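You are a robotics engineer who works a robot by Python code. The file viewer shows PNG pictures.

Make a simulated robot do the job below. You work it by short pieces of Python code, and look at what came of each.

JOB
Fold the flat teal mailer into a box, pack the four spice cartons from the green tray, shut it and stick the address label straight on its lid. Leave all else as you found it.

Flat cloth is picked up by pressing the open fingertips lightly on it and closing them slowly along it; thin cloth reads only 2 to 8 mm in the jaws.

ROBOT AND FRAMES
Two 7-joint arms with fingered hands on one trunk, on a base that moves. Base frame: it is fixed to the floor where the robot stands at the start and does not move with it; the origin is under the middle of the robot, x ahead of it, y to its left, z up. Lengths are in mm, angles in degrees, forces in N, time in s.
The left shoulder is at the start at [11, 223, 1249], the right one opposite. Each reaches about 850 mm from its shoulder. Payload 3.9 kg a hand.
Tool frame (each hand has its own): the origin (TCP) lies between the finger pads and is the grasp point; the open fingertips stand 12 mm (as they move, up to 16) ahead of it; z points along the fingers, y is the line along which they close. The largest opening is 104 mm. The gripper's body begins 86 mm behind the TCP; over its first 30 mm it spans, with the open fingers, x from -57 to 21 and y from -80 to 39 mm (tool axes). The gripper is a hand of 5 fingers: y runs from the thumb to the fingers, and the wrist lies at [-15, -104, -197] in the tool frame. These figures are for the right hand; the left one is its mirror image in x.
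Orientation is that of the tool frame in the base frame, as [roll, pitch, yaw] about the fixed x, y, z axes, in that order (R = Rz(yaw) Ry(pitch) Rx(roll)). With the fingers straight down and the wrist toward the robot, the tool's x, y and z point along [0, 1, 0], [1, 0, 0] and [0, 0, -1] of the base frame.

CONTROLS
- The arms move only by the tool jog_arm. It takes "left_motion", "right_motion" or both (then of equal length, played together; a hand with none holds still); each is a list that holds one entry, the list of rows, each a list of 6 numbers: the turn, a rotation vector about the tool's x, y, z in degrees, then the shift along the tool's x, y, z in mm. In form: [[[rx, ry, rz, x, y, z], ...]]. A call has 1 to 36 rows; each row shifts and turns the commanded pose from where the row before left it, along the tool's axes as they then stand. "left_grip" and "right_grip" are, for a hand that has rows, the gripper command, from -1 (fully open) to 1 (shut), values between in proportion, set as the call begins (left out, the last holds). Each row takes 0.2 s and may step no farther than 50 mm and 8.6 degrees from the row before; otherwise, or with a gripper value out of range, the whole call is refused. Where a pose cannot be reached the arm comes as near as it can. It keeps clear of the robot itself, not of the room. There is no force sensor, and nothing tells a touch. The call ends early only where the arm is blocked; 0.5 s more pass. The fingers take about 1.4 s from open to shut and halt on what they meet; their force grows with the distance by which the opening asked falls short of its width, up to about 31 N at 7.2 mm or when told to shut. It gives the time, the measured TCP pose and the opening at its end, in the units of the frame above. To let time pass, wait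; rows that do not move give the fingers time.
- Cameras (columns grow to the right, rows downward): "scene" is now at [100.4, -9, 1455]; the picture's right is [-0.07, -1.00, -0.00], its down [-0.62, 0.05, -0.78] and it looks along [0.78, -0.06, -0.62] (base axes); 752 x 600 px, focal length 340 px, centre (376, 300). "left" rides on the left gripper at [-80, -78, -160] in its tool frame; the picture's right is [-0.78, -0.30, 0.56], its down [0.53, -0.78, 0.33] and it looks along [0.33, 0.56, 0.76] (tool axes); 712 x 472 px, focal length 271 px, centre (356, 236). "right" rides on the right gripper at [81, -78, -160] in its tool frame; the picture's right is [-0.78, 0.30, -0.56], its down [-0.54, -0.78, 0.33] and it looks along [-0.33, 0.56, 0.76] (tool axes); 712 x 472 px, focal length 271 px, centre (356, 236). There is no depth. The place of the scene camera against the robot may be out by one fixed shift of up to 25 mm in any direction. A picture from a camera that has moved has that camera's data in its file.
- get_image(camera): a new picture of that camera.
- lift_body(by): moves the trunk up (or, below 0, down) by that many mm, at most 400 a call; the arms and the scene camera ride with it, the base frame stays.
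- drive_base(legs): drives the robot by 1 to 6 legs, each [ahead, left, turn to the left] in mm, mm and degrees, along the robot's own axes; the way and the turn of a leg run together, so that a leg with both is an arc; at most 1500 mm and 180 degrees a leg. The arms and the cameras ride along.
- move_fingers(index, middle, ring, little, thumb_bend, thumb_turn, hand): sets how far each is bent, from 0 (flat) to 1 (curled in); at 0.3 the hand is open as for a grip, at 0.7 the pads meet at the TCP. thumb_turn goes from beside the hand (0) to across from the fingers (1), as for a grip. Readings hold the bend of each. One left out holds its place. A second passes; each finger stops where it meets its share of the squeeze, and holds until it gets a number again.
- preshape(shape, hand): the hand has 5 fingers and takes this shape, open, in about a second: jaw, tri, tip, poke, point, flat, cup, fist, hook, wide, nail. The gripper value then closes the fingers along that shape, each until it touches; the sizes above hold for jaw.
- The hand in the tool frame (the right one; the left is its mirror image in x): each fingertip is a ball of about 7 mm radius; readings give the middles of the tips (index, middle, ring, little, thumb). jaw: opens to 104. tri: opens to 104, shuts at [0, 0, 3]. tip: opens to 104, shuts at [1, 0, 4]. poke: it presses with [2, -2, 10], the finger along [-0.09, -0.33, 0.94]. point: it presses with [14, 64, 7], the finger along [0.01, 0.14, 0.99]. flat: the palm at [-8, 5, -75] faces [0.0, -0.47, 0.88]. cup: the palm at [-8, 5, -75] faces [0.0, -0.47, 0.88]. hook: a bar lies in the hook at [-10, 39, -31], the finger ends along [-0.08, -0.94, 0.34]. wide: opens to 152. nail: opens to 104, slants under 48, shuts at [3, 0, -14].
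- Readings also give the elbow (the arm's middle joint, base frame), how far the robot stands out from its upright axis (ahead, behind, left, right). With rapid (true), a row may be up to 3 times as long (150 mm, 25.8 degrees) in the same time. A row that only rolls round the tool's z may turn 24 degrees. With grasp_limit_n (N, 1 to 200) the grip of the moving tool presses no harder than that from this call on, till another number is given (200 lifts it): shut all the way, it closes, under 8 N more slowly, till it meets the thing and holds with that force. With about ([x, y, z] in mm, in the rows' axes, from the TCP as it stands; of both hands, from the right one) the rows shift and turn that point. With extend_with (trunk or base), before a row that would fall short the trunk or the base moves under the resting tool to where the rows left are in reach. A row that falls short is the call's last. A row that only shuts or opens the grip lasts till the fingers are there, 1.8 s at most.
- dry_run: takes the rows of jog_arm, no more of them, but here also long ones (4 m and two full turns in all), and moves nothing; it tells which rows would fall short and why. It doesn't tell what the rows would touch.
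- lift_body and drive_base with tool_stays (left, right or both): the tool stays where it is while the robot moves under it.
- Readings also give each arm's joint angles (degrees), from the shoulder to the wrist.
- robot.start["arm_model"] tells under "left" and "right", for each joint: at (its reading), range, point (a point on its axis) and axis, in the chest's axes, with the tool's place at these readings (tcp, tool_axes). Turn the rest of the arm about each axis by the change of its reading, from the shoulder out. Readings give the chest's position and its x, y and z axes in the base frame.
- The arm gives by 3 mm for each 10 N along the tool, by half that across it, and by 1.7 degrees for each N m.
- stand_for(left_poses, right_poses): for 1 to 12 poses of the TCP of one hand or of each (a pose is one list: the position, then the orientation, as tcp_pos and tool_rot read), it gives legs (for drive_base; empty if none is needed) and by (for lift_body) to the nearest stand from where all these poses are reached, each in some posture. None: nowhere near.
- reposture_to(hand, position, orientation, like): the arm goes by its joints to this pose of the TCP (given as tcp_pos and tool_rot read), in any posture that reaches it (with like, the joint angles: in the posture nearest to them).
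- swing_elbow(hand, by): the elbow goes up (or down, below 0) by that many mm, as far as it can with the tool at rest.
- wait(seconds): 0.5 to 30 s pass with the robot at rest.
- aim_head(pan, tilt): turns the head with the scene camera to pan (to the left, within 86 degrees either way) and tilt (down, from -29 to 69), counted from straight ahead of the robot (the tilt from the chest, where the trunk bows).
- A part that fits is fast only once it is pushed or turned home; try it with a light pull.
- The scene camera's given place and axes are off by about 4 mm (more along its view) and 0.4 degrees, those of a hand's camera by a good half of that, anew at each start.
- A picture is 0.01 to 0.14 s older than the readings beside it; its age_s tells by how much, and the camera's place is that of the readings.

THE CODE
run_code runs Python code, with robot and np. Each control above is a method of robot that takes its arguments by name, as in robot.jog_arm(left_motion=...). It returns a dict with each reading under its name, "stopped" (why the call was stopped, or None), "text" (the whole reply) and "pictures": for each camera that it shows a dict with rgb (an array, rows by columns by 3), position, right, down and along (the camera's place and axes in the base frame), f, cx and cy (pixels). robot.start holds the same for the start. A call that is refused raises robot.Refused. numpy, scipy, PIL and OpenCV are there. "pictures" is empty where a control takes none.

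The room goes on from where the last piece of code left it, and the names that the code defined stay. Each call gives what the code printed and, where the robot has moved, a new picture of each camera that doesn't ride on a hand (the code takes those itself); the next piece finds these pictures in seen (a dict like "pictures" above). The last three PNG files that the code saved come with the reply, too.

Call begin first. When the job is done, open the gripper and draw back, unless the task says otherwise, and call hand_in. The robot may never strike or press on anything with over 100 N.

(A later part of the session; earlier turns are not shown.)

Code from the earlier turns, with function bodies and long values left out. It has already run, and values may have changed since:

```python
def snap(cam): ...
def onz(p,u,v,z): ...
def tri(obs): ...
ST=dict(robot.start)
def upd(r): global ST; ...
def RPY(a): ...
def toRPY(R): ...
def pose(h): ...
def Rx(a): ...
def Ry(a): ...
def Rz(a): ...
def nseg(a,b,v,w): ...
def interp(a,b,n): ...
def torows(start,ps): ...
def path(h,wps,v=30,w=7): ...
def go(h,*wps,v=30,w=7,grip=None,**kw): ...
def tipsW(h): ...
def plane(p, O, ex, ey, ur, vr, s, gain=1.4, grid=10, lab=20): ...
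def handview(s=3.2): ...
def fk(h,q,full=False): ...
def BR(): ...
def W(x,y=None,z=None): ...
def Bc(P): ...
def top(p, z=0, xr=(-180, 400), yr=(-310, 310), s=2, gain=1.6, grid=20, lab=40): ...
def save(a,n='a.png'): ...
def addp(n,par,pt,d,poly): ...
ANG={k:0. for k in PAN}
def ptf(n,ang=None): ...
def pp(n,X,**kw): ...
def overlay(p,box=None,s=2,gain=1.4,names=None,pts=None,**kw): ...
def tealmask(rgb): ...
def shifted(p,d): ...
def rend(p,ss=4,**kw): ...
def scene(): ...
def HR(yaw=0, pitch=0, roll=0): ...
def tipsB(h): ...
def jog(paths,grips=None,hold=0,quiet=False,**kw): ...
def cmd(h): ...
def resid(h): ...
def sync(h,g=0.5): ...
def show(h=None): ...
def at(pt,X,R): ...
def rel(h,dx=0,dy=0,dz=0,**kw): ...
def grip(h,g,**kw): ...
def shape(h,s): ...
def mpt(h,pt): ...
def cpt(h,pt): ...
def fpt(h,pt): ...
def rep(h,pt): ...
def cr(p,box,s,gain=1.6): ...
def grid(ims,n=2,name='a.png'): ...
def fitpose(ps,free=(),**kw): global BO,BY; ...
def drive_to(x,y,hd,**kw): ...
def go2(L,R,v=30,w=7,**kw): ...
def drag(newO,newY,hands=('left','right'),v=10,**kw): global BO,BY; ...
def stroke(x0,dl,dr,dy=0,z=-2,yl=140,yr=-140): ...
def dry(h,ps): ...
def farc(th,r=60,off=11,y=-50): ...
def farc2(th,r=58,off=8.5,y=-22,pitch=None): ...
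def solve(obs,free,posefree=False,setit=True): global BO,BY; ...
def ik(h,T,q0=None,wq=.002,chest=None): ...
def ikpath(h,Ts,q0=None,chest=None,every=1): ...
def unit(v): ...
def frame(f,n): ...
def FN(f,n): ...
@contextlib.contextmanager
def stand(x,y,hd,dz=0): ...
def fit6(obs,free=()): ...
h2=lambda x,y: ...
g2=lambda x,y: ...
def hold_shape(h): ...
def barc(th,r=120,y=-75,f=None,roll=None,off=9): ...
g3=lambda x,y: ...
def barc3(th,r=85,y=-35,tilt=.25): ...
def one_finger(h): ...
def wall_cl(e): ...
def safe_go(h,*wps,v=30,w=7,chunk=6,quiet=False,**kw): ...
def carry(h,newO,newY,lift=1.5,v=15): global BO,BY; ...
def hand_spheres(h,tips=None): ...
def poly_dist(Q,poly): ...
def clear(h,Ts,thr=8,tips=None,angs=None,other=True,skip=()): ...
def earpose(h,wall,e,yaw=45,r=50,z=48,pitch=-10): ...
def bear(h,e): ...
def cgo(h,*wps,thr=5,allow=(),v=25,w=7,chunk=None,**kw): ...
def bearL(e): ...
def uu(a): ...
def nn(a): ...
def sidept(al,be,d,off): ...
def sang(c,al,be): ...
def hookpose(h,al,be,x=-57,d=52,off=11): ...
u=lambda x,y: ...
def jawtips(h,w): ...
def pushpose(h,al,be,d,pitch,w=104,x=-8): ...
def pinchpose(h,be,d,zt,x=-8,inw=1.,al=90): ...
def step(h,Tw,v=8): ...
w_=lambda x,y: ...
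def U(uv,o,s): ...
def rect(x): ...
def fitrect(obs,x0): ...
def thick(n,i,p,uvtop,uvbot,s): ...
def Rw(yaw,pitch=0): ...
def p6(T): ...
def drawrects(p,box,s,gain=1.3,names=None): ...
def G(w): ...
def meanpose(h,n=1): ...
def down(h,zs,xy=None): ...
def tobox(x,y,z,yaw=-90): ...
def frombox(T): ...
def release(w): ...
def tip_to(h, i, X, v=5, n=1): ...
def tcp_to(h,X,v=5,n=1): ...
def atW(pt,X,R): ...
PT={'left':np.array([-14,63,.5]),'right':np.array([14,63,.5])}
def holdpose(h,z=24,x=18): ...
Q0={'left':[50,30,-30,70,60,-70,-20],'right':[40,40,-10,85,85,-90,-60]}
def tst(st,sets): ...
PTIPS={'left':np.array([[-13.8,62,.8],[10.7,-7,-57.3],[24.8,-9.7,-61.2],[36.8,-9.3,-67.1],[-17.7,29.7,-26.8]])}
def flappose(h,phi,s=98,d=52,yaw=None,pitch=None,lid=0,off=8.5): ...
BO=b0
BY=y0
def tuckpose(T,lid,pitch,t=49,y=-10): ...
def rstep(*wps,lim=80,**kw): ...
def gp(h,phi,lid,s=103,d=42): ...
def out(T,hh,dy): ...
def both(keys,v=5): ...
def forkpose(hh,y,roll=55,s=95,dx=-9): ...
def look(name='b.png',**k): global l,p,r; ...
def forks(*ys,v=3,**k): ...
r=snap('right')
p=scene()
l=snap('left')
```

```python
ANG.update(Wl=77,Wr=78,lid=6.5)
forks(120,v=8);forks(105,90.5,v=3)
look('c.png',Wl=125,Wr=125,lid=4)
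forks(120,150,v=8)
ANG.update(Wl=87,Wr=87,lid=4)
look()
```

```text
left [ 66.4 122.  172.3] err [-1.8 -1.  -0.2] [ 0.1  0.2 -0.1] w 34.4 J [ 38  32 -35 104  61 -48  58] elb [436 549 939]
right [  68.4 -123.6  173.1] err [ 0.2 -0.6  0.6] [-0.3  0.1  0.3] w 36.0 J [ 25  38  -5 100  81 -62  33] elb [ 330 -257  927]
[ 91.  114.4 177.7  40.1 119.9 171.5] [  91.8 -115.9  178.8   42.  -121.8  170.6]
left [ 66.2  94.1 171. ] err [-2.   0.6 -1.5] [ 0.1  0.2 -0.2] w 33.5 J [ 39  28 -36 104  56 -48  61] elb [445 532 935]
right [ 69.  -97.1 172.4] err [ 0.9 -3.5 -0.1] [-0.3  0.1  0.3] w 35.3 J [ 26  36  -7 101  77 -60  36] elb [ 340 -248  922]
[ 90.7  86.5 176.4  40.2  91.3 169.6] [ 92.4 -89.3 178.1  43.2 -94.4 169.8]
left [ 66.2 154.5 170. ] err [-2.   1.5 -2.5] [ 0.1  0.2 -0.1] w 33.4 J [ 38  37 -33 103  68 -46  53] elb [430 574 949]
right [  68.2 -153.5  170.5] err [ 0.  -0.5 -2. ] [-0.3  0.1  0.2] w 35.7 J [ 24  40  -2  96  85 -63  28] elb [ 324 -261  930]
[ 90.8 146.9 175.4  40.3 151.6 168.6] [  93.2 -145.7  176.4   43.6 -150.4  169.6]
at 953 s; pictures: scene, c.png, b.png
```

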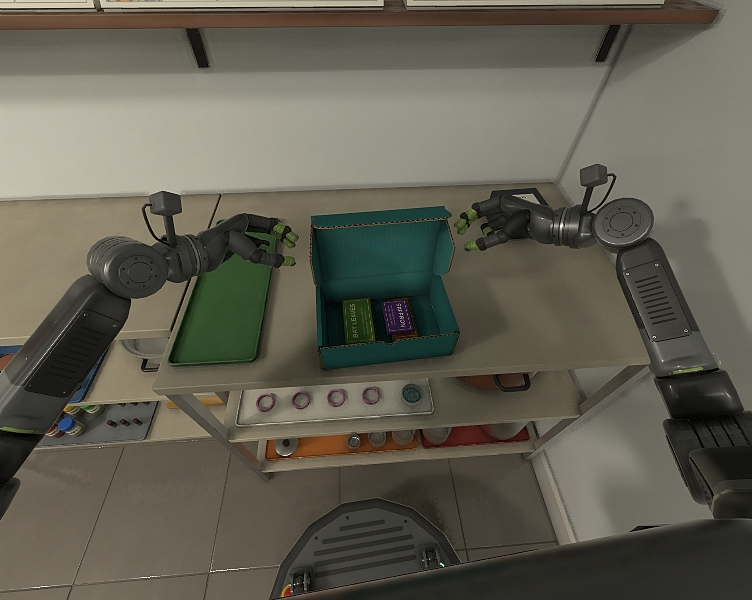

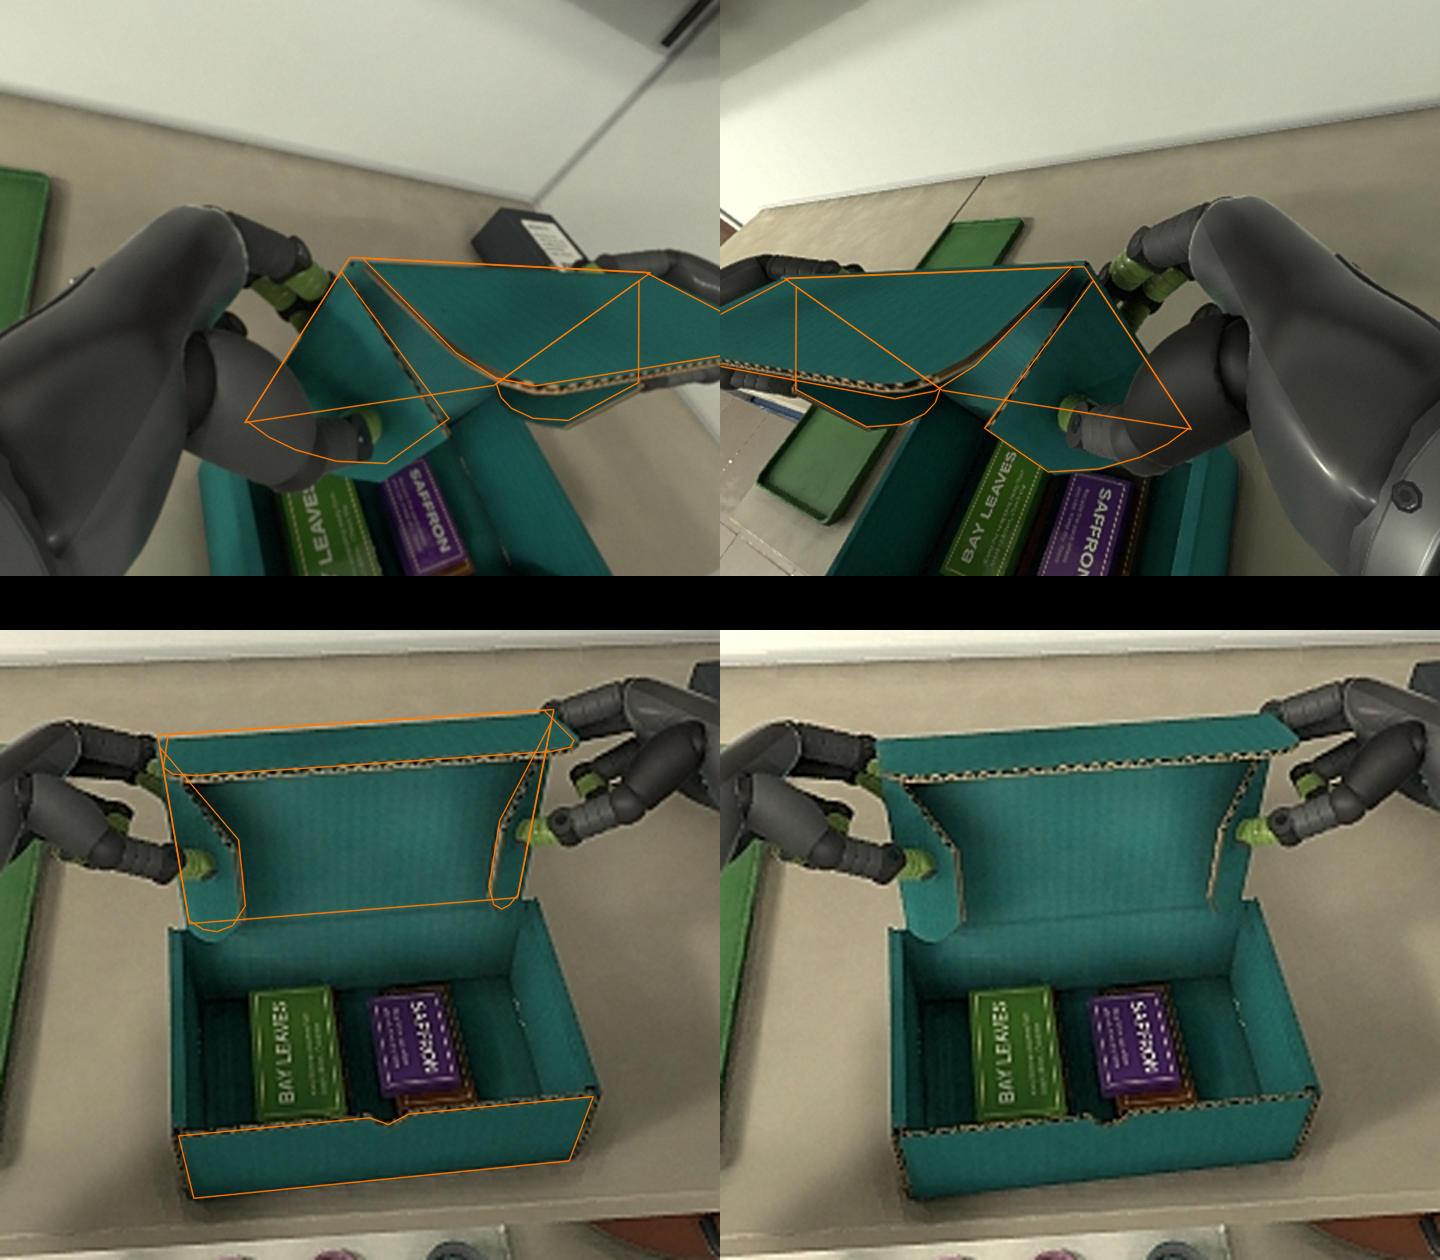

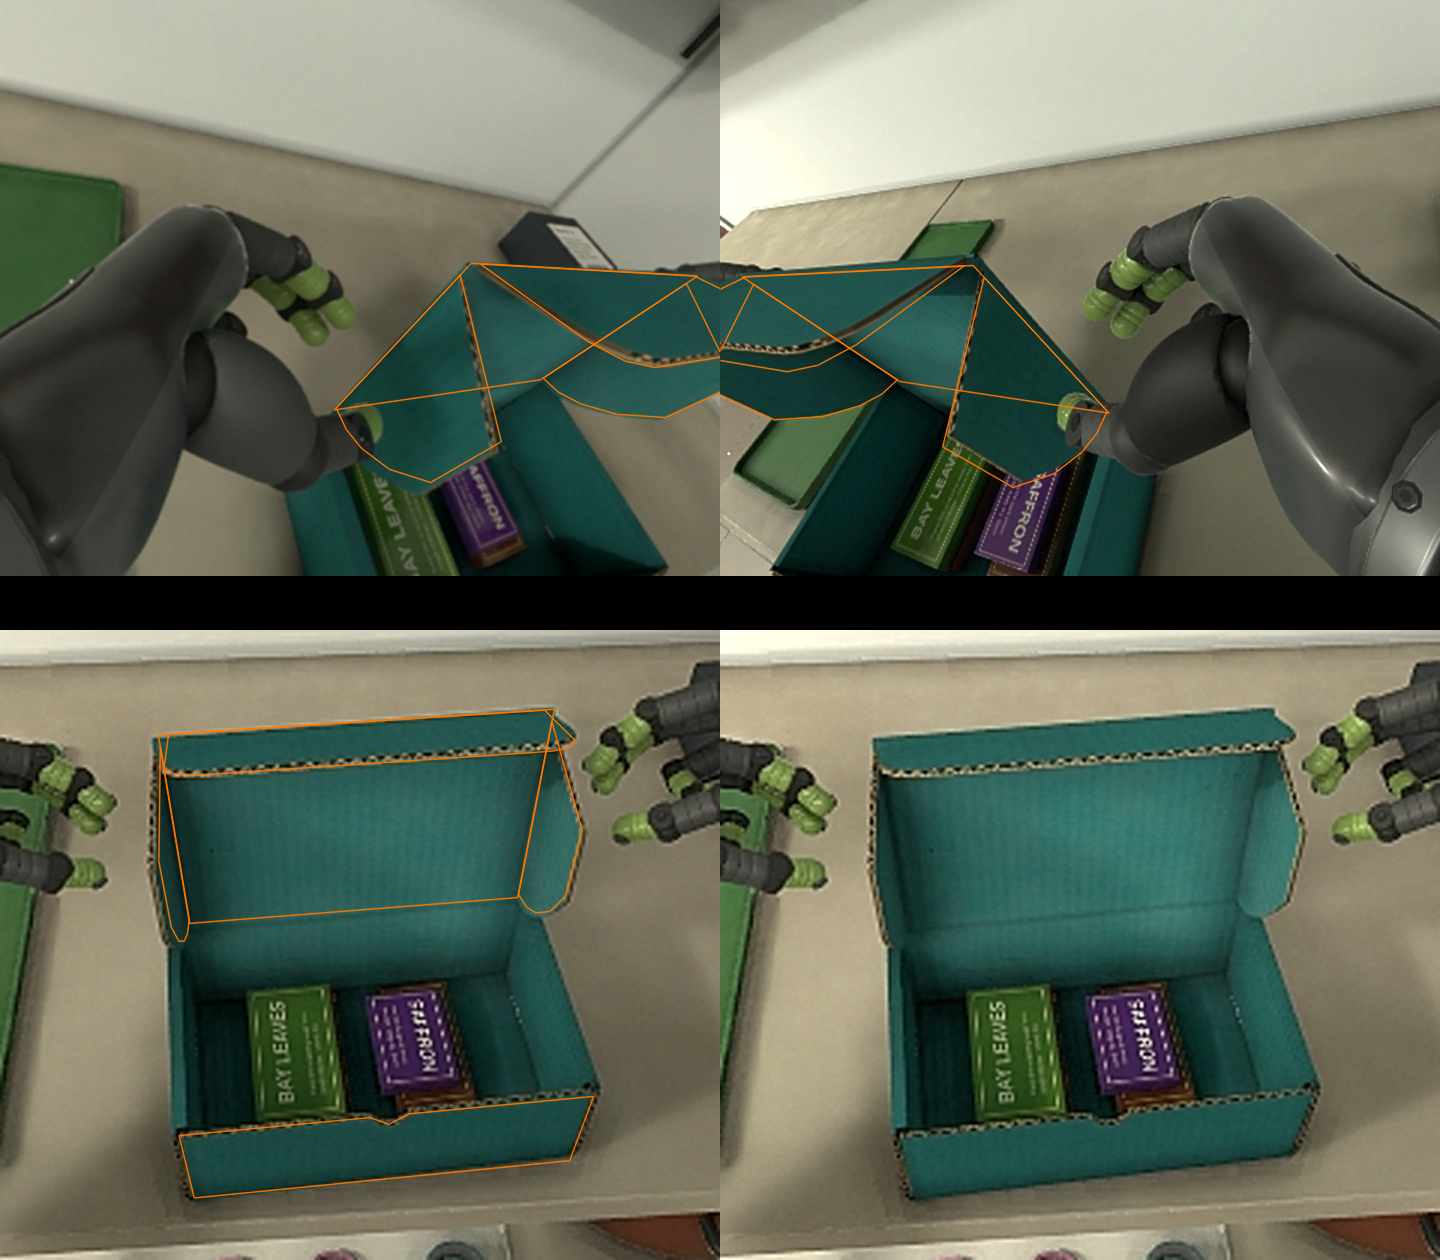

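```python
ANG['lid']=6.5
forks(120,v=8);forks(100,85,v=3)
forks(120,160,v=8)
ANG.update(Wl=88,Wr=88,lid=4)
p=scene();b0=BO.copy();y0=BY;fitpose([p],free=('Wl','Wr','lid'))
look()
```

```text
left [ 66.6 123.4 171.7] err [-1.6  0.4 -0.8] [-0.   0.1 -0. ] w 33.4 J [ 39  33 -35 104  62 -47  58] elb [437 552 942]
right [  68.3 -122.4  172.6] err [0.1 0.6 0.1] [-0.3  0.1  0.3] w 35.6 J [ 25  38  -5  99  81 -61  32] elb [ 330 -255  926]
[ 91.2 115.9 177.1  40.7 120.5 170.3] [  93.3 -114.5  178.5   42.1 -120.1  171.3]
left [ 65.8  88.9 172.3] err [-2.4  0.8 -0.2] [-0.   0.1 -0.1] w 32.7 J [ 40  28 -37 104  55 -48  62] elb [449 528 931]
right [ 68.4 -88.4 171.8] err [ 0.3 -0.4 -0.7] [-0.3  0.1  0.3] w 34.5 J [ 26  35  -8 102  76 -60  37] elb [ 337 -245  919]
[ 90.4  81.3 177.7  40.3  86.4 171. ] [ 93.4 -80.5 177.7  42.2 -86.1 170.5]
left [ 63.6 163.3 172.1] err [-4.6  0.3 -0.4] [-0.1  0.1 -0.2] w 35.0 J [ 37  38 -32 104  69 -46  52] elb [421 580 950]
right [  68.3 -162.3  171.9] err [ 0.1  0.7 -0.6] [-0.3  0.1  0.3] w 34.6 J [ 24  40  -1  95  86 -63  27] elb [ 322 -266  934]
[ 89.4 155.8 177.1  39.1 161.6 170.3] [  93.3 -154.4  177.8   43.3 -159.3  170.4]
fit [665.8  63.8 785. ] -3.98 {'Wl': np.float64(93.3), 'Wr': np.float64(92.4), 'lid': np.float64(3.7)} 308
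at 959 s; pictures: scene, b.png
```

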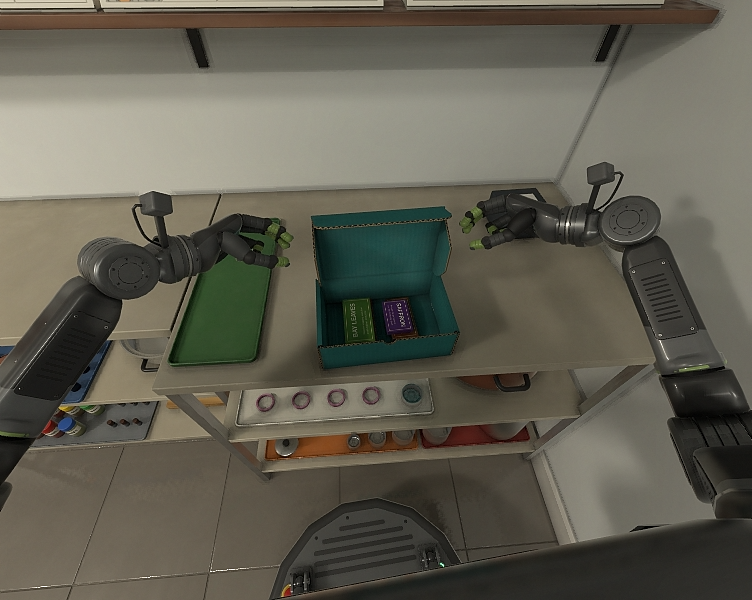

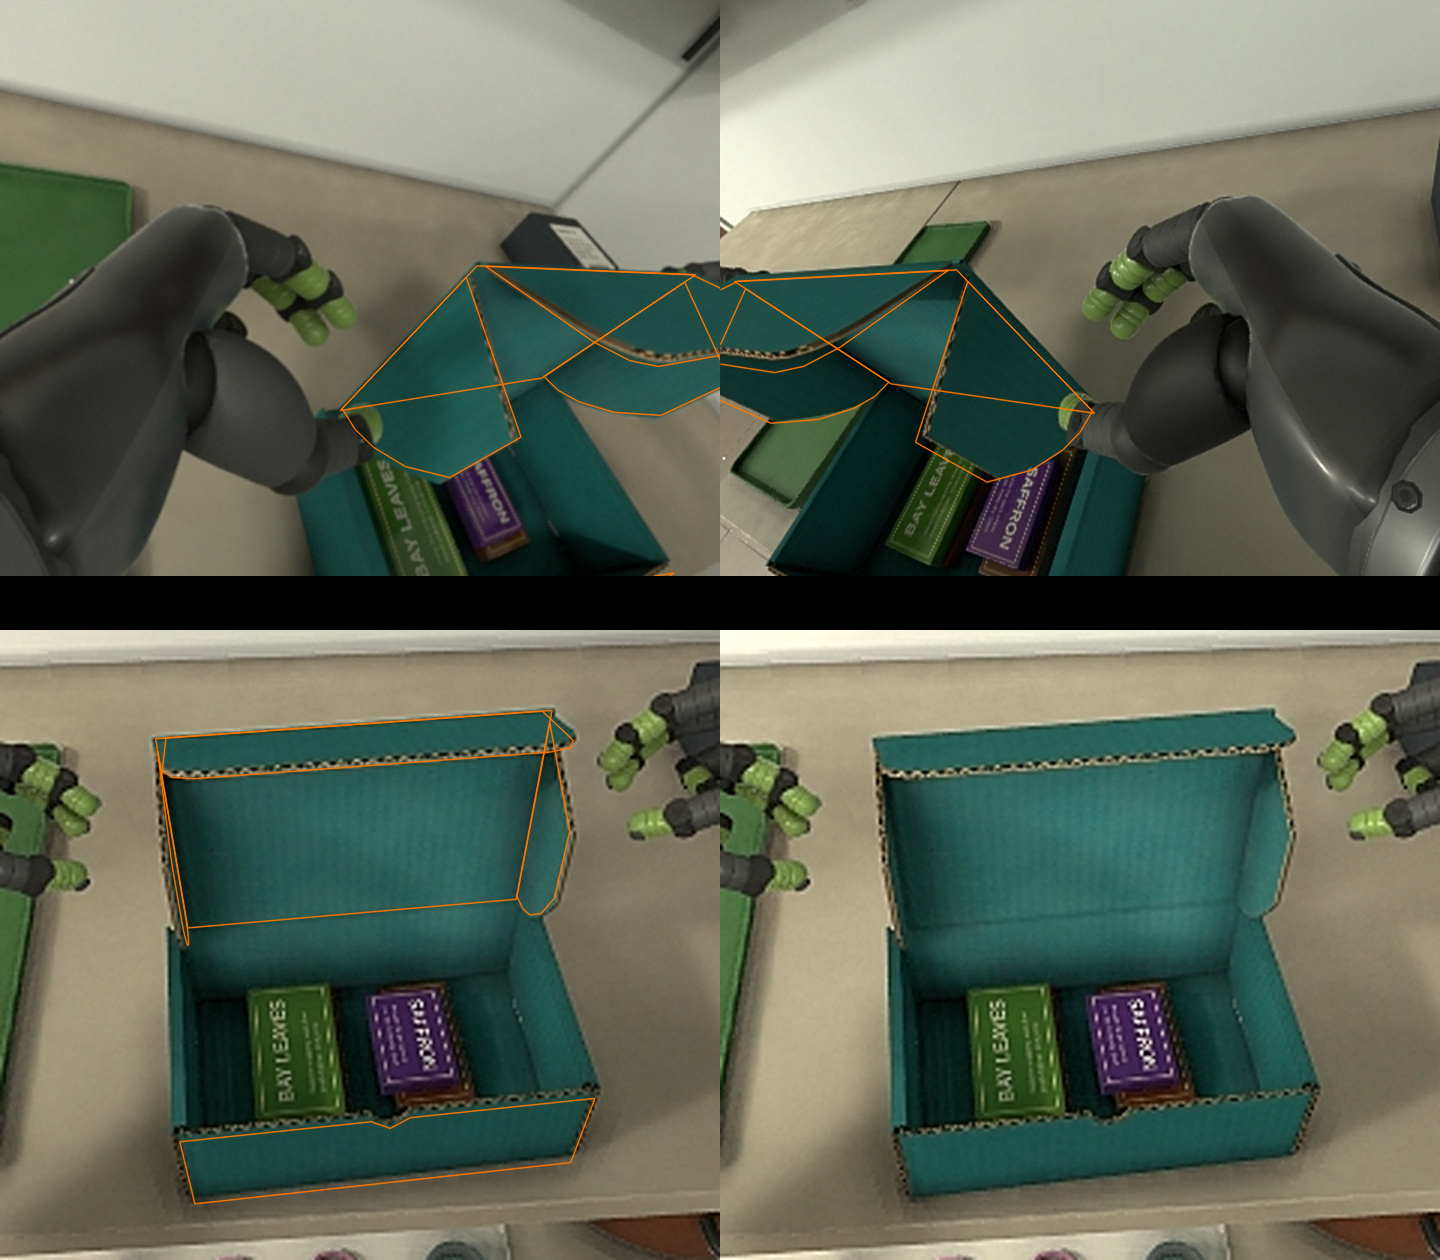

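```python
from scipy.optimize import brentq
ANG.update(Wl=91.5,Wr=91.5,lid=3.5,T=69)
def vpose(lid,T,D=66,s=115,y=0,verb=False,**k):
    F=pp('lid',[152+s,y,-8.5],lid=lid,**k);th=lambda t:pp('T',[300+t,y,-9],lid=lid,T=T,**k)
    t=brentq(lambda t:np.linalg.norm(th(t)-F)-D,5,80);d=F-th(t);pit=np.degrees(np.arctan2(d[2],d[0]))
    if verb: print('lid',lid,'T',T,'t %.0f pitch %.0f'%(t,pit),'thumb',th(t),'tip',pp('T',[370.5,0,-1],lid=lid,T=T,**k))
    return at([0,0,3.5],(F+th(t))/2,HR(0,pit))
KV=[(3.5,69),(22,76),(34,85),(48,95),(58,103),(65,105),(71,104)]
Ts=[vpose(*k,verb=True) for k in KV]
TV=np.array([[-8.5,33,4],[8.5,33,4],[25,-7,-55],[36,-8,-62],[0,-33,3]])
for k,T in zip(KV,Ts): clear('left',[T],tips=TV,angs=[dict(lid=k[0],T=k[1])],other=False)
TB=at(PT['right'],[90,-25,55],HR(90,0,0))
for st in [(211,176,-3,0),(165,176,-3,0)]:
    with stand(*st):
        ikpath('left',Ts);ikpath('right',[TB],Q0['right'])
for li in (3,20,34): clear('right',[TB],tips=PTIPS['right'],angs=[dict(lid=li)],other=False)
```

```text
lid 3.5 T 69 t 35 pitch -55 thumb [ 53.3   0.  245. ] tip [ 17.4   0.  250.6]
lid 22 T 76 t 37 pitch -32 thumb [ -2.   0. 223.] tip [-34.8   0.  212.7]
lid 34 T 85 t 40 pitch -14 thumb [-33.    0.  195.1] tip [-57.    0.  175.1]
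lid 48 T 95 t 45 pitch 9 thumb [-57.7   0.  154.4] tip [-68.5   0.  129.7]
lid 58 T 103 t 49 pitch 26 thumb [-65.9   0.  121.1] tip [-66.9   0.   98.3]
lid 65 T 105 t 50 pitch 35 thumb [-69.1   0.  100.9] tip [-66.2   0.   79.4]
lid 71 T 104 t 50 pitch 40 thumb [-71.6   0.   85.9] tip [-66.9   0.   64.2]
left 1 poses: middle-lid 0@0, index-lid 0@0, thumb-T 1@0
left 1 poses: middle-lid 1@0, index-lid 1@0, thumb-T 1@0
left 1 poses: middle-lid 1@0, index-lid 1@0, thumb-T 1@0
left 1 poses: middle-lid 2@0, index-lid 2@0, ring-lid 4@0, thumb-T 1@0, ring-T 4@0
left 1 poses: middle-lid 2@0, little-lid 7@0, index-lid 2@0, ring-lid 0@0, thumb-T 0@0, little-T 7@0, ring-T 0@0
left 1 poses: middle-lid 2@0, little-lid 6@0, index-lid 2@0, ring-lid -1@0, thumb-T -0@0, little-T 6@0, ring-T -1@0
left 1 poses: thumb-F 8@0, middle-lid 2@0, little-lid 6@0, index-lid 2@0, ring-lid -0@0, thumb-T -0@0, little-T 6@0, ring-T -0@0
0 [  98  -20  -90   11  102 -102   34] e10.8 elb [ 542  249 1187] wrist [178  15 417]
1 [100  -3 -91  60  93 -90  62] e0.0 elb [ 571  344 1202] wrist [ 45  15 430]
2 [101   4 -95  88  75 -84  85] e0.0 elb [ 574  383 1208] wrist [-55  15 407]
3 [ 100    3 -103  108   49  -89  109] e0.0 elb [ 575  377 1198] wrist [-158   15  342]
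4 [  97   -3 -114  114   30 -101  124] e0.0 elb [ 573  342 1178] wrist [-218   15  269]
5 [  94   -8 -121  114   21 -108  130] e0.0 elb [ 568  316 1159] wrist [-243   15  224]
6 [  93  -12 -126  112   18 -112  134] e0.0 elb [ 562  298 1147] wrist [-255   15  193]
0 [ 55  21 -29  60  72 -92 -72] e0.0 elb [ 475 -172  986] wrist [ 119 -192  252]
0 [ 98 -20 -86   7  96 -96  31] e19.1 elb [ 496  249 1189] wrist [178  15 417]
1 [ 99  -9 -89  42  90 -91  50] e0.0 elb [ 518  308 1193] wrist [ 45  15 430]
2 [ 99   3 -93  78  74 -83  76] e0.0 elb [ 529  374 1195] wrist [-55  15 407]
3 [  97    5 -100  101   46  -86  100] e0.0 elb [ 531  387 1180] wrist [-158   15  342]
4 [  93    1 -110  108   25  -95  115] e0.0 elb [ 530  367 1157] wrist [-218   15  269]
5 [  91   -2 -117  108   15 -102  121] e0.0 elb [ 527  349 1140] wrist [-243   15  224]
6 [  88   -4 -122  107    9 -105  124] e0.0 elb [ 524  336 1125] wrist [-255   15  193]
0 [ 66  14 -30  37  70 -90 -83] e0.0 elb [ 468 -136 1031] wrist [ 119 -192  252]
right 1 poses: thumb-B -0@0, index-B 2@0, palm-lid -2@0, thumb-lid -5@0, index-lid 1@0, palm-Wr -2@0, thumb-Wr -1@0
right 1 poses: thumb-B -0@0, index-B 2@0, thumb-lid -3@0, index-lid 2@0, thumb-Wr 6@0
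right 1 poses: thumb-B -0@0, index-B 2@0, thumb-lid -1@0, index-lid 2@0
at 959 s; pictures: none, as the robot has not moved
```

```python
def tpose(lid,T,t,pit,D=64,y=0): return at([0,-D/2,3],pp('T',[300+t,y,-9],lid=lid,T=T),HR(0,pit))
def vp(lid,T,**k): return vpose(lid,T,D=62,s=124,**k)
KV=[(26,82),(34,86),(48,95),(58,103),(65,105),(71,104)]
T0s=[tpose(3.5,69,46,0,62),tpose(12,75,46,-3,62),tpose(19,80,45,-10,62)]
Ts=T0s+[vp(*k,verb=True) for k in KV]
for k,T in zip([(3.5,69),(12,75),(19,80)]+KV,Ts): clear('left',[T],tips=jawtips('left',46),angs=[dict(lid=k[0],T=k[1])],other=False)
TB=at(PT['right'],[90,-25,55],HR(90,0,10))
for st in [(211,176,-3,0),(180,150,-6,0)]:
    with stand(*st):
        q=ikpath('left',Ts[::-1],[40,20,-60,120,0,-60,60]);ikpath('right',[TB],Q0['right'])
for li in (20,34): clear('right',[TB],tips=PTIPS['right'],angs=[dict(lid=li)],other=False)
```

```text
lid 26 T 82 t 42 pitch -17 thumb [-16.7   0.  211.7] tip [-42.8   0.  197. ]
lid 34 T 86 t 43 pitch -5 thumb [-35.1   0.  193.3] tip [-56.5   0.  174. ]
lid 48 T 95 t 46 pitch 16 thumb [-58.3   0.  153.7] tip [-68.5   0.  129.7]
lid 58 T 103 t 49 pitch 33 thumb [-65.8   0.  121.4] tip [-66.9   0.   98.3]
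lid 65 T 105 t 50 pitch 42 thumb [-68.9   0.  101.6] tip [-66.2   0.   79.4]
lid 71 T 104 t 49 pitch 47 thumb [-71.5   0.   86.5] tip [-66.9   0.   64.2]
left 1 poses: thumb-T 1@0
left 1 poses: thumb-T 1@0
left 1 poses: middle-lid 6@0, index-lid 6@0, thumb-T 1@0, middle-T 8@0, index-T 8@0
left 1 poses: middle-lid 1@0, index-lid 1@0, ring-lid 4@0, thumb-T 2@0
left 1 poses: middle-lid 1@0, index-lid 1@0, ring-lid 4@0, thumb-T 2@0
left 1 poses: middle-lid 2@0, index-lid 2@0, ring-lid 4@0, thumb-T 1@0
left 1 poses: middle-lid 2@0, index-lid 2@0, ring-lid 4@0, thumb-T 1@0
left 1 poses: middle-lid 2@0, index-lid 2@0, ring-lid 4@0, thumb-T 0@0
left 1 poses: middle-lid 2@0, index-lid 2@0, ring-lid 4@0, thumb-T 0@0
0 [ 30   4 -80 110 -55 -90  71] e0.0 elb [401 389 869] wrist [-268   15  169]
1 [ 31   2 -76 113 -49 -92  65] e0.0 elb [407 378 873] wrist [-258   15  201]
2 [ 33  -2 -69 115 -38 -97  57] e0.0 elb [418 357 881] wrist [-237   15  249]
3 [  38  -10  -55  112  -21 -108   46] e0.0 elb [439 311 907] wrist [-184   15  326]
4 [  44  -20  -36   99  -10 -112   33] e7.4 elb [453 262 941] wrist [-89  15 400]
5 [  74   -5  -56   82   42 -112   64] e0.0 elb [ 559  337 1068] wrist [-29  15 425]
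6 [  76   -4  -58   84   39 -110   64] e0.0 elb [ 562  341 1076] wrist [-40  15 433]
7 [  78   -3  -59   85   35 -107   64] e0.0 elb [ 565  345 1086] wrist [-46  15 440]
8 [  80   -3  -59   81   34 -104   62] e0.0 elb [ 567  343 1099] wrist [-30  15 449]
0 [ 62  16 -30  43  72 -98 -74] e0.0 elb [ 502 -148 1015] wrist [ 153 -192  244]
0 [ 30  10 -75 113 -53 -88  71] e0.0 elb [386 389 873] wrist [-268   15  169]
1 [ 31   8 -71 116 -45 -90  65] e0.0 elb [394 379 877] wrist [-258   15  201]
2 [ 34   5 -65 118 -34 -96  58] e0.0 elb [409 359 885] wrist [-237   15  249]
3 [  41   -3  -51  114  -15 -107   47] e0.0 elb [436 314 911] wrist [-184   15  326]
4 [  68    4  -56   97   31 -112   64] e0.0 elb [ 530  341 1031] wrist [-89  15 400]
5 [  73    1  -53   82   41 -112   59] e0.0 elb [ 540  327 1062] wrist [-29  15 425]
6 [  75    2  -54   85   38 -110   59] e0.0 elb [ 543  331 1069] wrist [-40  15 433]
7 [  76    3  -55   86   34 -107   59] e0.0 elb [ 546  335 1077] wrist [-46  15 440]
8 [  78    3  -55   82   32 -103   57] e0.0 elb [ 548  332 1090] wrist [-30  15 449]
0 [ 78   1 -28   7  64 -90 -89] e1.6 elb [ 502 -108 1093] wrist [ 153 -192  244]
right 1 poses: thumb-B 3@0, index-B 2@0, thumb-lid 2@0, index-lid 5@0
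right 1 poses: thumb-B 3@0, index-B 2@0, thumb-lid 3@0, index-lid 5@0
at 959 s; pictures: none, as the robot has not moved
```

```python
go2([cmd('left')[0]+BR()@[0,50,20]],[cmd('right')[0]+BR()@[0,-40,20]],v=20)
shape('left','jaw');shape('right','point')
grip('left',G(47));upd(robot.wait(seconds=.7))
rstep((W(40,-235,180),HR(45,5,30)),(W(70,-240,150),HR(88,5,8)),v=25)
T0s=[tpose(3.5,69,46,4,62),tpose(12,75,46,0,62),tpose(19,80,45,-6,62)]
cgo('left',(W(50,180,260),HR(0,5,-35)),(W(70,90,300),HR(0,5,-10)),(T0s[0][0]+[0,0,30],T0s[0][1]),v=25)
print(ST['left_fingertips'])
def look(name='b.png',**k):
    global p,l,r
    r=snap('right');p=scene();l=snap('left');nm=['Wl','Wr','lid','T','F']
    grid([overlay(l,(150,60,600,420),1.6,1.5,nm,**k),overlay(r,(60,0,510,360),1.6,1.4,nm,**k),overlay(p,(260,180,500,390),3,1.4,nm,**k),cr(r,(120,40,400,280),2.5,1.6)],2,name)
look()
```

```text
left [ 69.3 211.6 190.7] err [-3.3 -0.1 -1.8] [ 0.1  0.1 -0.1] w 35.0 J [ 37  44 -29 103  79 -47  47] elb [414 608 970]
right [  69.3 -205.4  192.7] err [ 0.3 -1.1  0.2] [-0.2  0.1  0.2] w 34.6 J [ 26  44   2  91  91 -67  24] elb [ 326 -283  948]
left [ 69.  211.4 190.8] err [-3.6 -0.4 -1.7] [ 0.1  0.1 -0.1] w 47.0 J [ 37  44 -29 103  79 -47  47] elb [414 608 970]
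right [  71.6 -240.9  149.5] err [ 1.6 -0.9 -0.5] [-0.2  0.1 -0.1] w 0.2 J [  64   38  -29   54   90 -108  -74] elb [ 456 -259 1048]
left [ 72.6   0.  284.1] err [-1.2  0.  -0.1] [-0.3 -0.   0.3] w 47.8 J [ 92   2 -71  85  47 -99  72] elb [ 576  369 1159]
[[-6.1, 31.2, 3.7], [11.3, 31.1, 4.4], [27.6, 31.0, 1.6], [41.4, 32.6, -12.2], [0.0, -30.9, 2.9]]
at 973 s; pictures: scene, b.png
```

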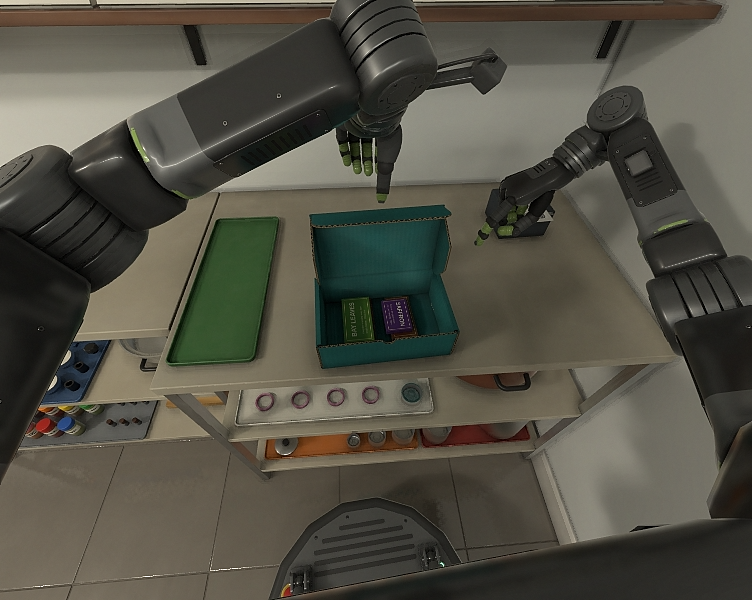

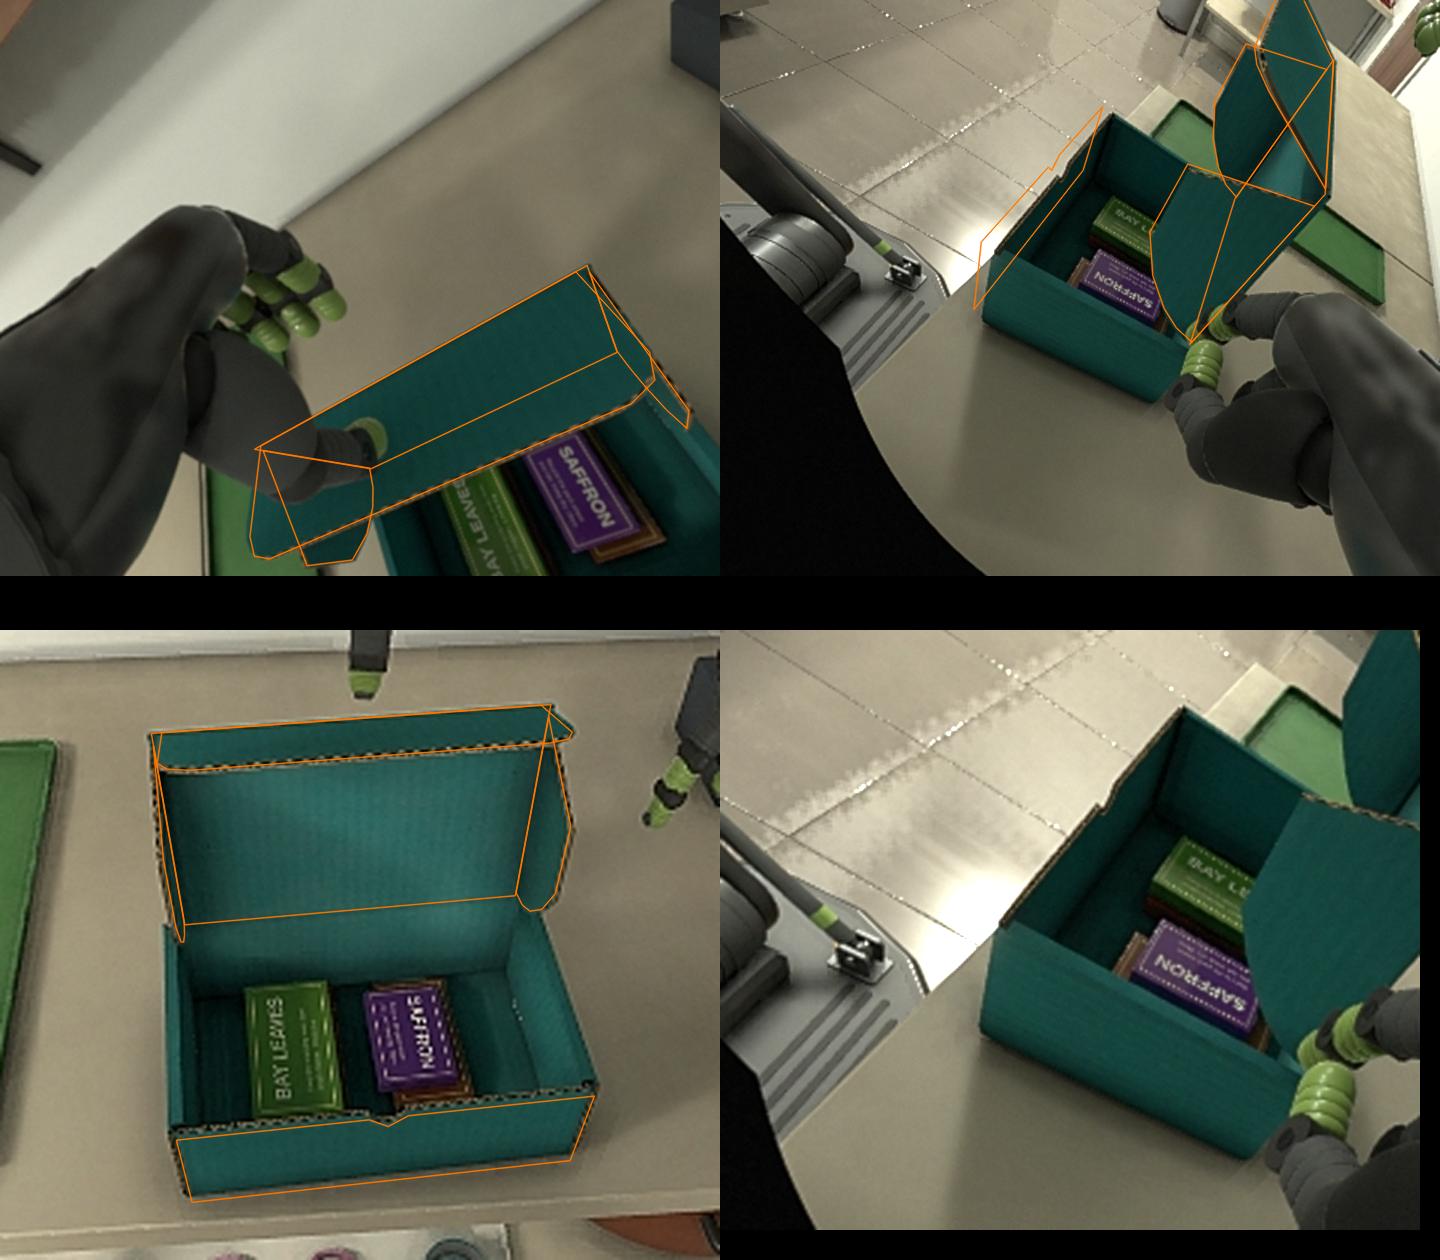

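```python
grid([cr(r,(200,50,420,270),4,1.8),cr(p,(300,260,480,390),6,1.7)],2,'c.png')
for nm,a,b in [('top-left',(305.6,70.8),(318.3,347.7)),('top-right',(232.8,158),(456.7,331)),('bot-right',(224,200),(450.7,354))]:
    X,e=tri([(r,*a),(p,*b)]);print(nm,Bc(X),e,'ray@z',Bc(onz(r,*a,785+(74 if 'top' in nm else -3))))
print('back bottom',Bc(onz(r,323.2,251.2,782)), 'hinge model',pp('lid',[152,0,0]))
```

```text
top-left [-68.7 119.1  72.8] [2.5, 2.5] ray@z [-66.8 120.2  74. ]
top-right [ -67.1 -117.6   73.5] [0.4, 0.4] ray@z [ -66.6 -117.8   74. ]
bot-right [ -67.7 -120.6   -3.6] [0.7, 0.7] ray@z [ -67.  -120.4   -3. ]
back bottom [  77.5 -124.5   -3. ] hinge model [81.3  0.  75.8]
at 973 s; pictures: none, as the robot has not moved
```

```python
BO=W(6.5,0,0);ANG.update(B=90.5,lid=-0.8,F=91.3)
T0s=[tpose(-.8,69,46,4,62),tpose(8,75,46,0,62),tpose(15,80,45,-6,62)]
go('left',*T0s,v=5,w=3)
look(lid=15,T=80)
```

```text
left [ 21.    0.5 223.3] err [-0.3  0.5  0.3] [-0.   0.1  0.2] w 48.1 J [  89    3  -75   89   54 -100   77] elb [ 580  375 1141]
at 977 s; pictures: scene, b.png
```

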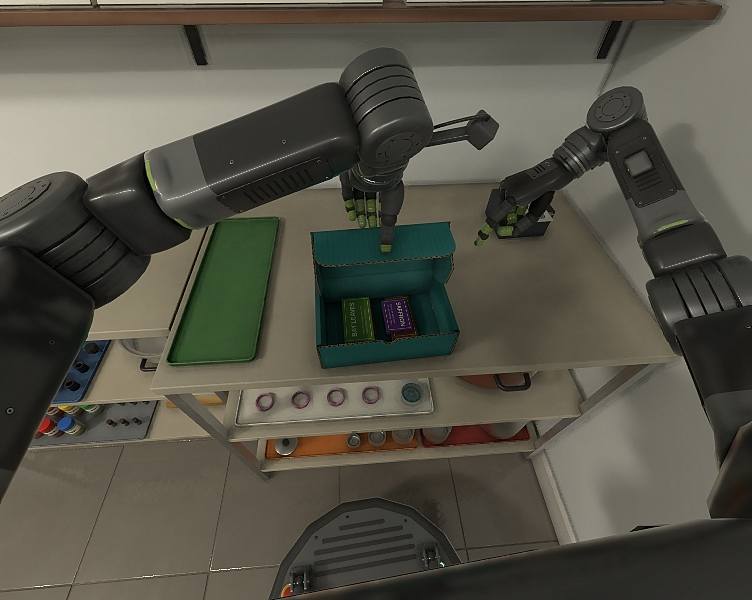

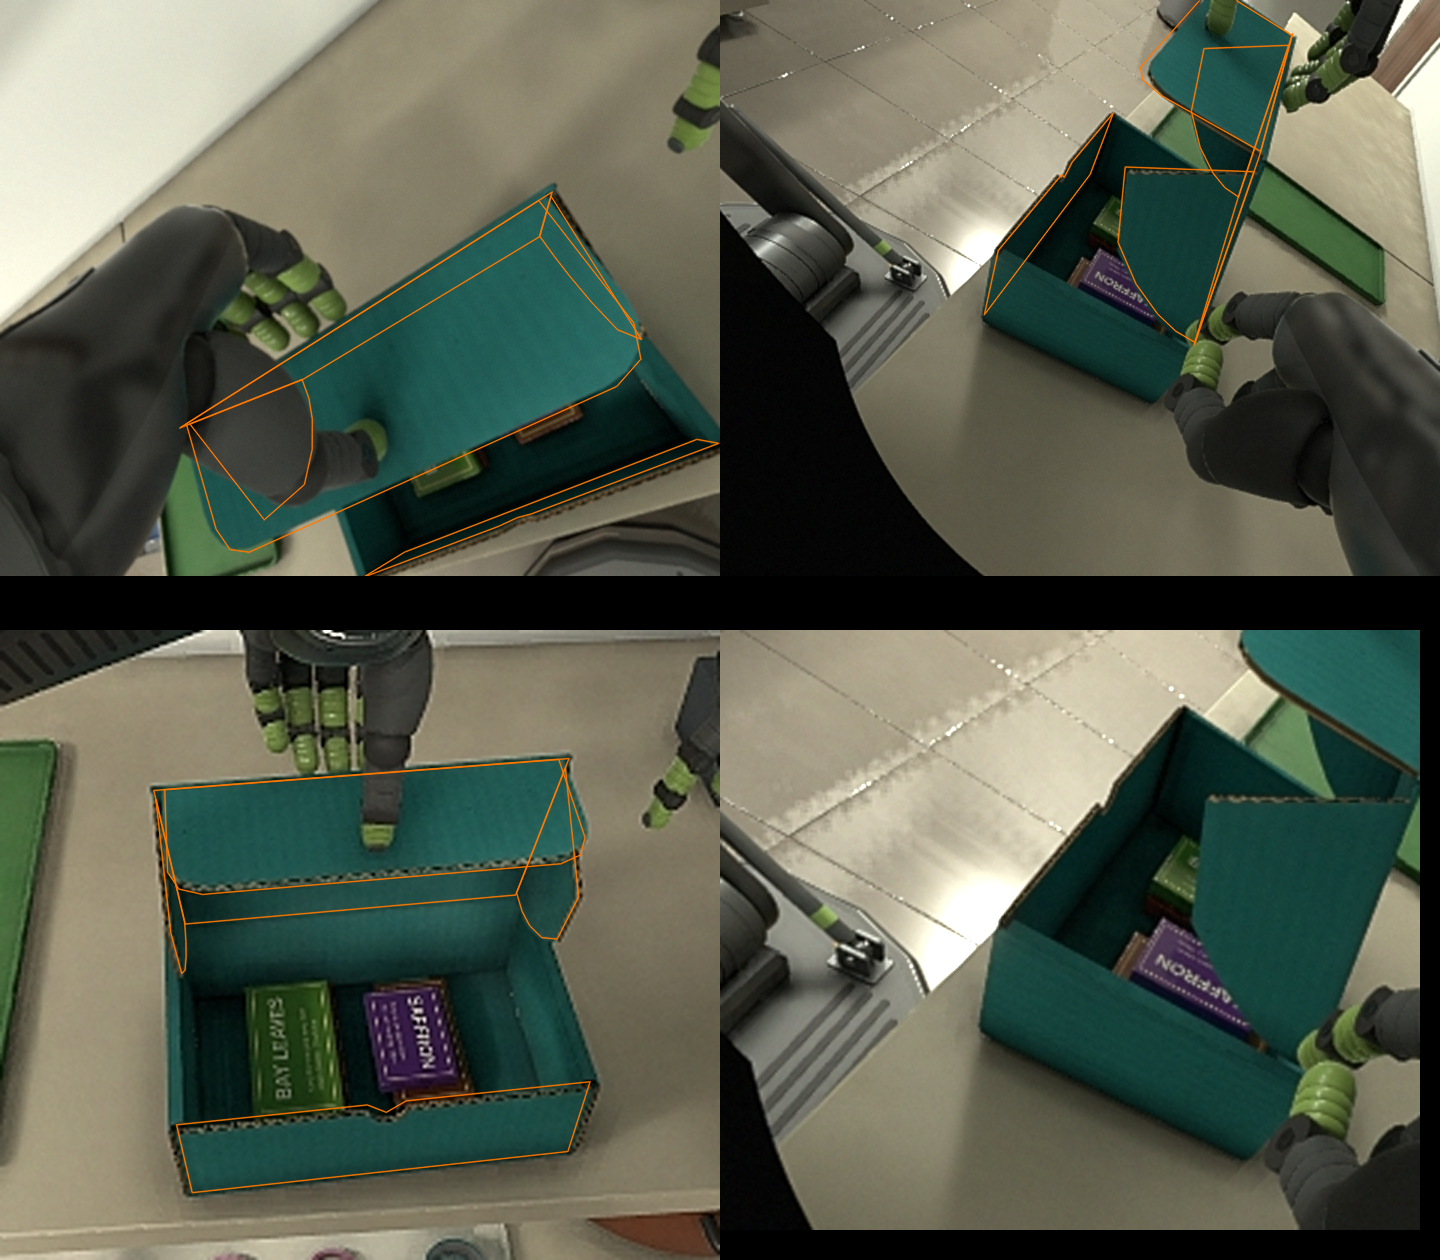

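```python
go('left',tpose(23,83,44,-9,62),vp(31,87,verb=True),vp(36,89,verb=True),v=5,w=3)
look(lid=36,T=89)
```

```text
lid 31 T 87 t 43 pitch -3 thumb [-44.1   0.  189.6] tip [-64.4   0.  169.4]
lid 36 T 89 t 44 pitch 4 thumb [-53.5   0.  176.9] tip [-70.7   0.  154.8]
left [-25.7  -0.  180.9] err [-3.  -0.  -1.4] [-0.4  0.2  0.1] w 47.9 J [  87    6  -85  106   45 -100   93] elb [ 578  391 1131]
at 981 s; pictures: scene, b.png
```

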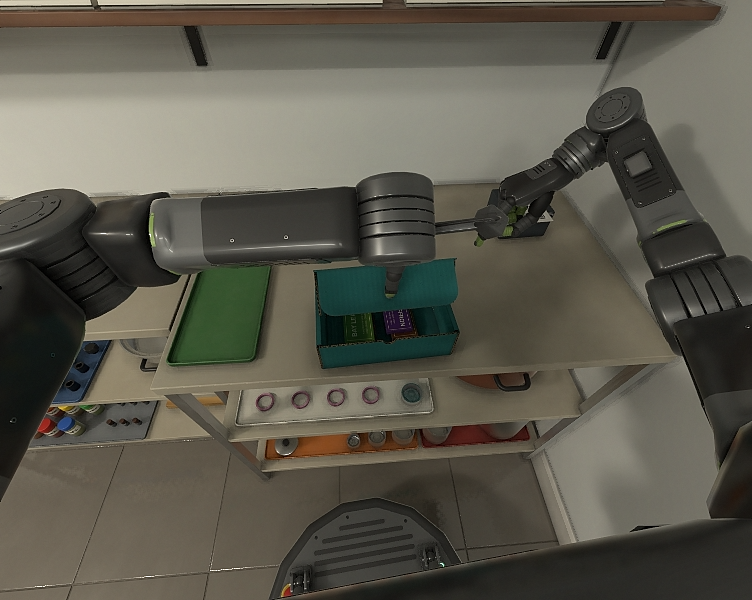

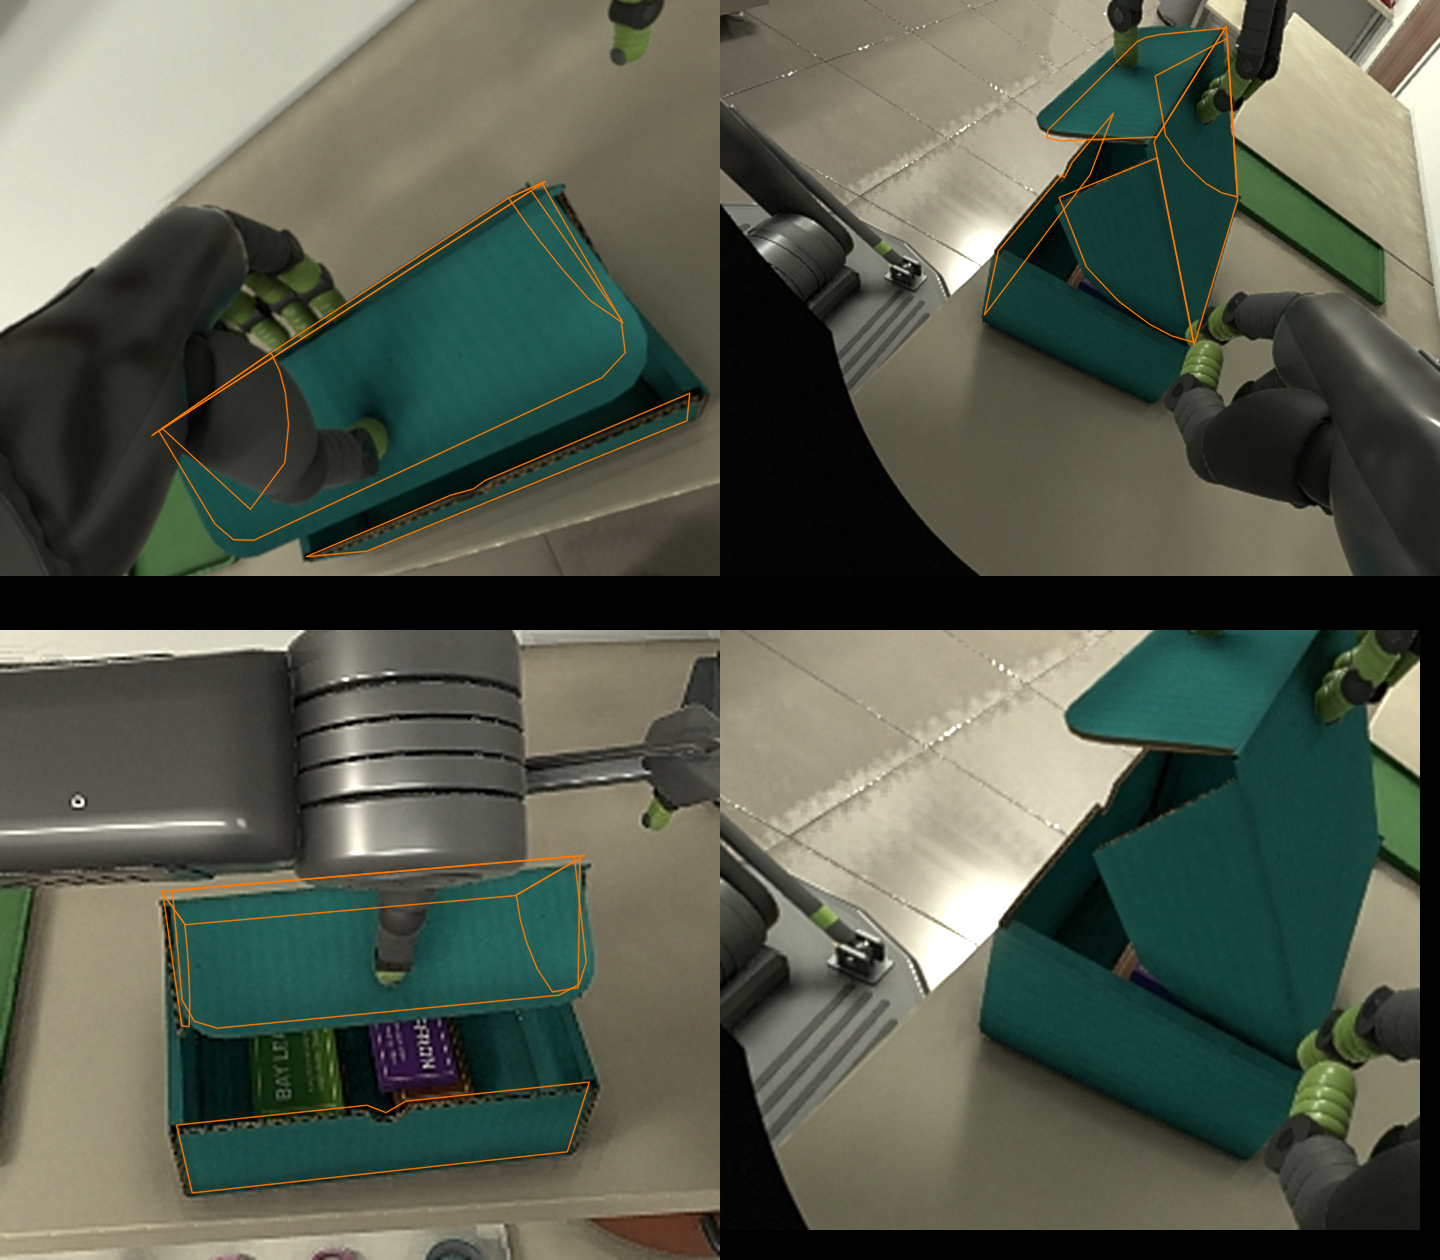

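```python
ANG.update(lid=38,T=84)
Rb=HR(88,3,8)
def bp(x,y,z): return at(PT['right'],[x,y,z],Rb)
rstep(bp(100,-150,130),bp(98,-60,100),bp(96,-40,56),v=15)
tip_to('right',0,W(86,-40,55),v=4,n=2)
print(tipsB('right'))
def look(name='b.png',rb=(40,20,320,260),**k):
    global p,l,r
    r=snap('right');p=scene();l=snap('left');nm=['Wl','Wr','lid','T','F']
    grid([overlay(l,(150,60,600,420),1.6,1.5,nm,**k),overlay(r,rb,2.4,1.6,nm,**k),overlay(p,(260,200,500,390),3,1.4,nm,**k),cr(r,rb,2.4,1.8)],2,name)
look(rb=(60,0,360,240))
```

```text
right [ 106.5 -103.5   51.2] err [-0.8 -0.1 -0.1] [ 0.2 -0.  -0.1] w 0.2 J [ 63  21 -36  43  82 -93 -75] elb [ 496 -170 1016]
tip [755.5  16.4 840. ] tcp [761.  -47.3 834.1] err [1.1 0.5 0.8]
[[  86.3  -41.    55. ]
 [ 113.6 -115.4  104.4]
 [ 129.6 -119.7  107.5]
 [ 142.5 -119.7  108.9]
 [  83.5  -73.5   81.1]]
at 988 s; pictures: scene, b.png
```

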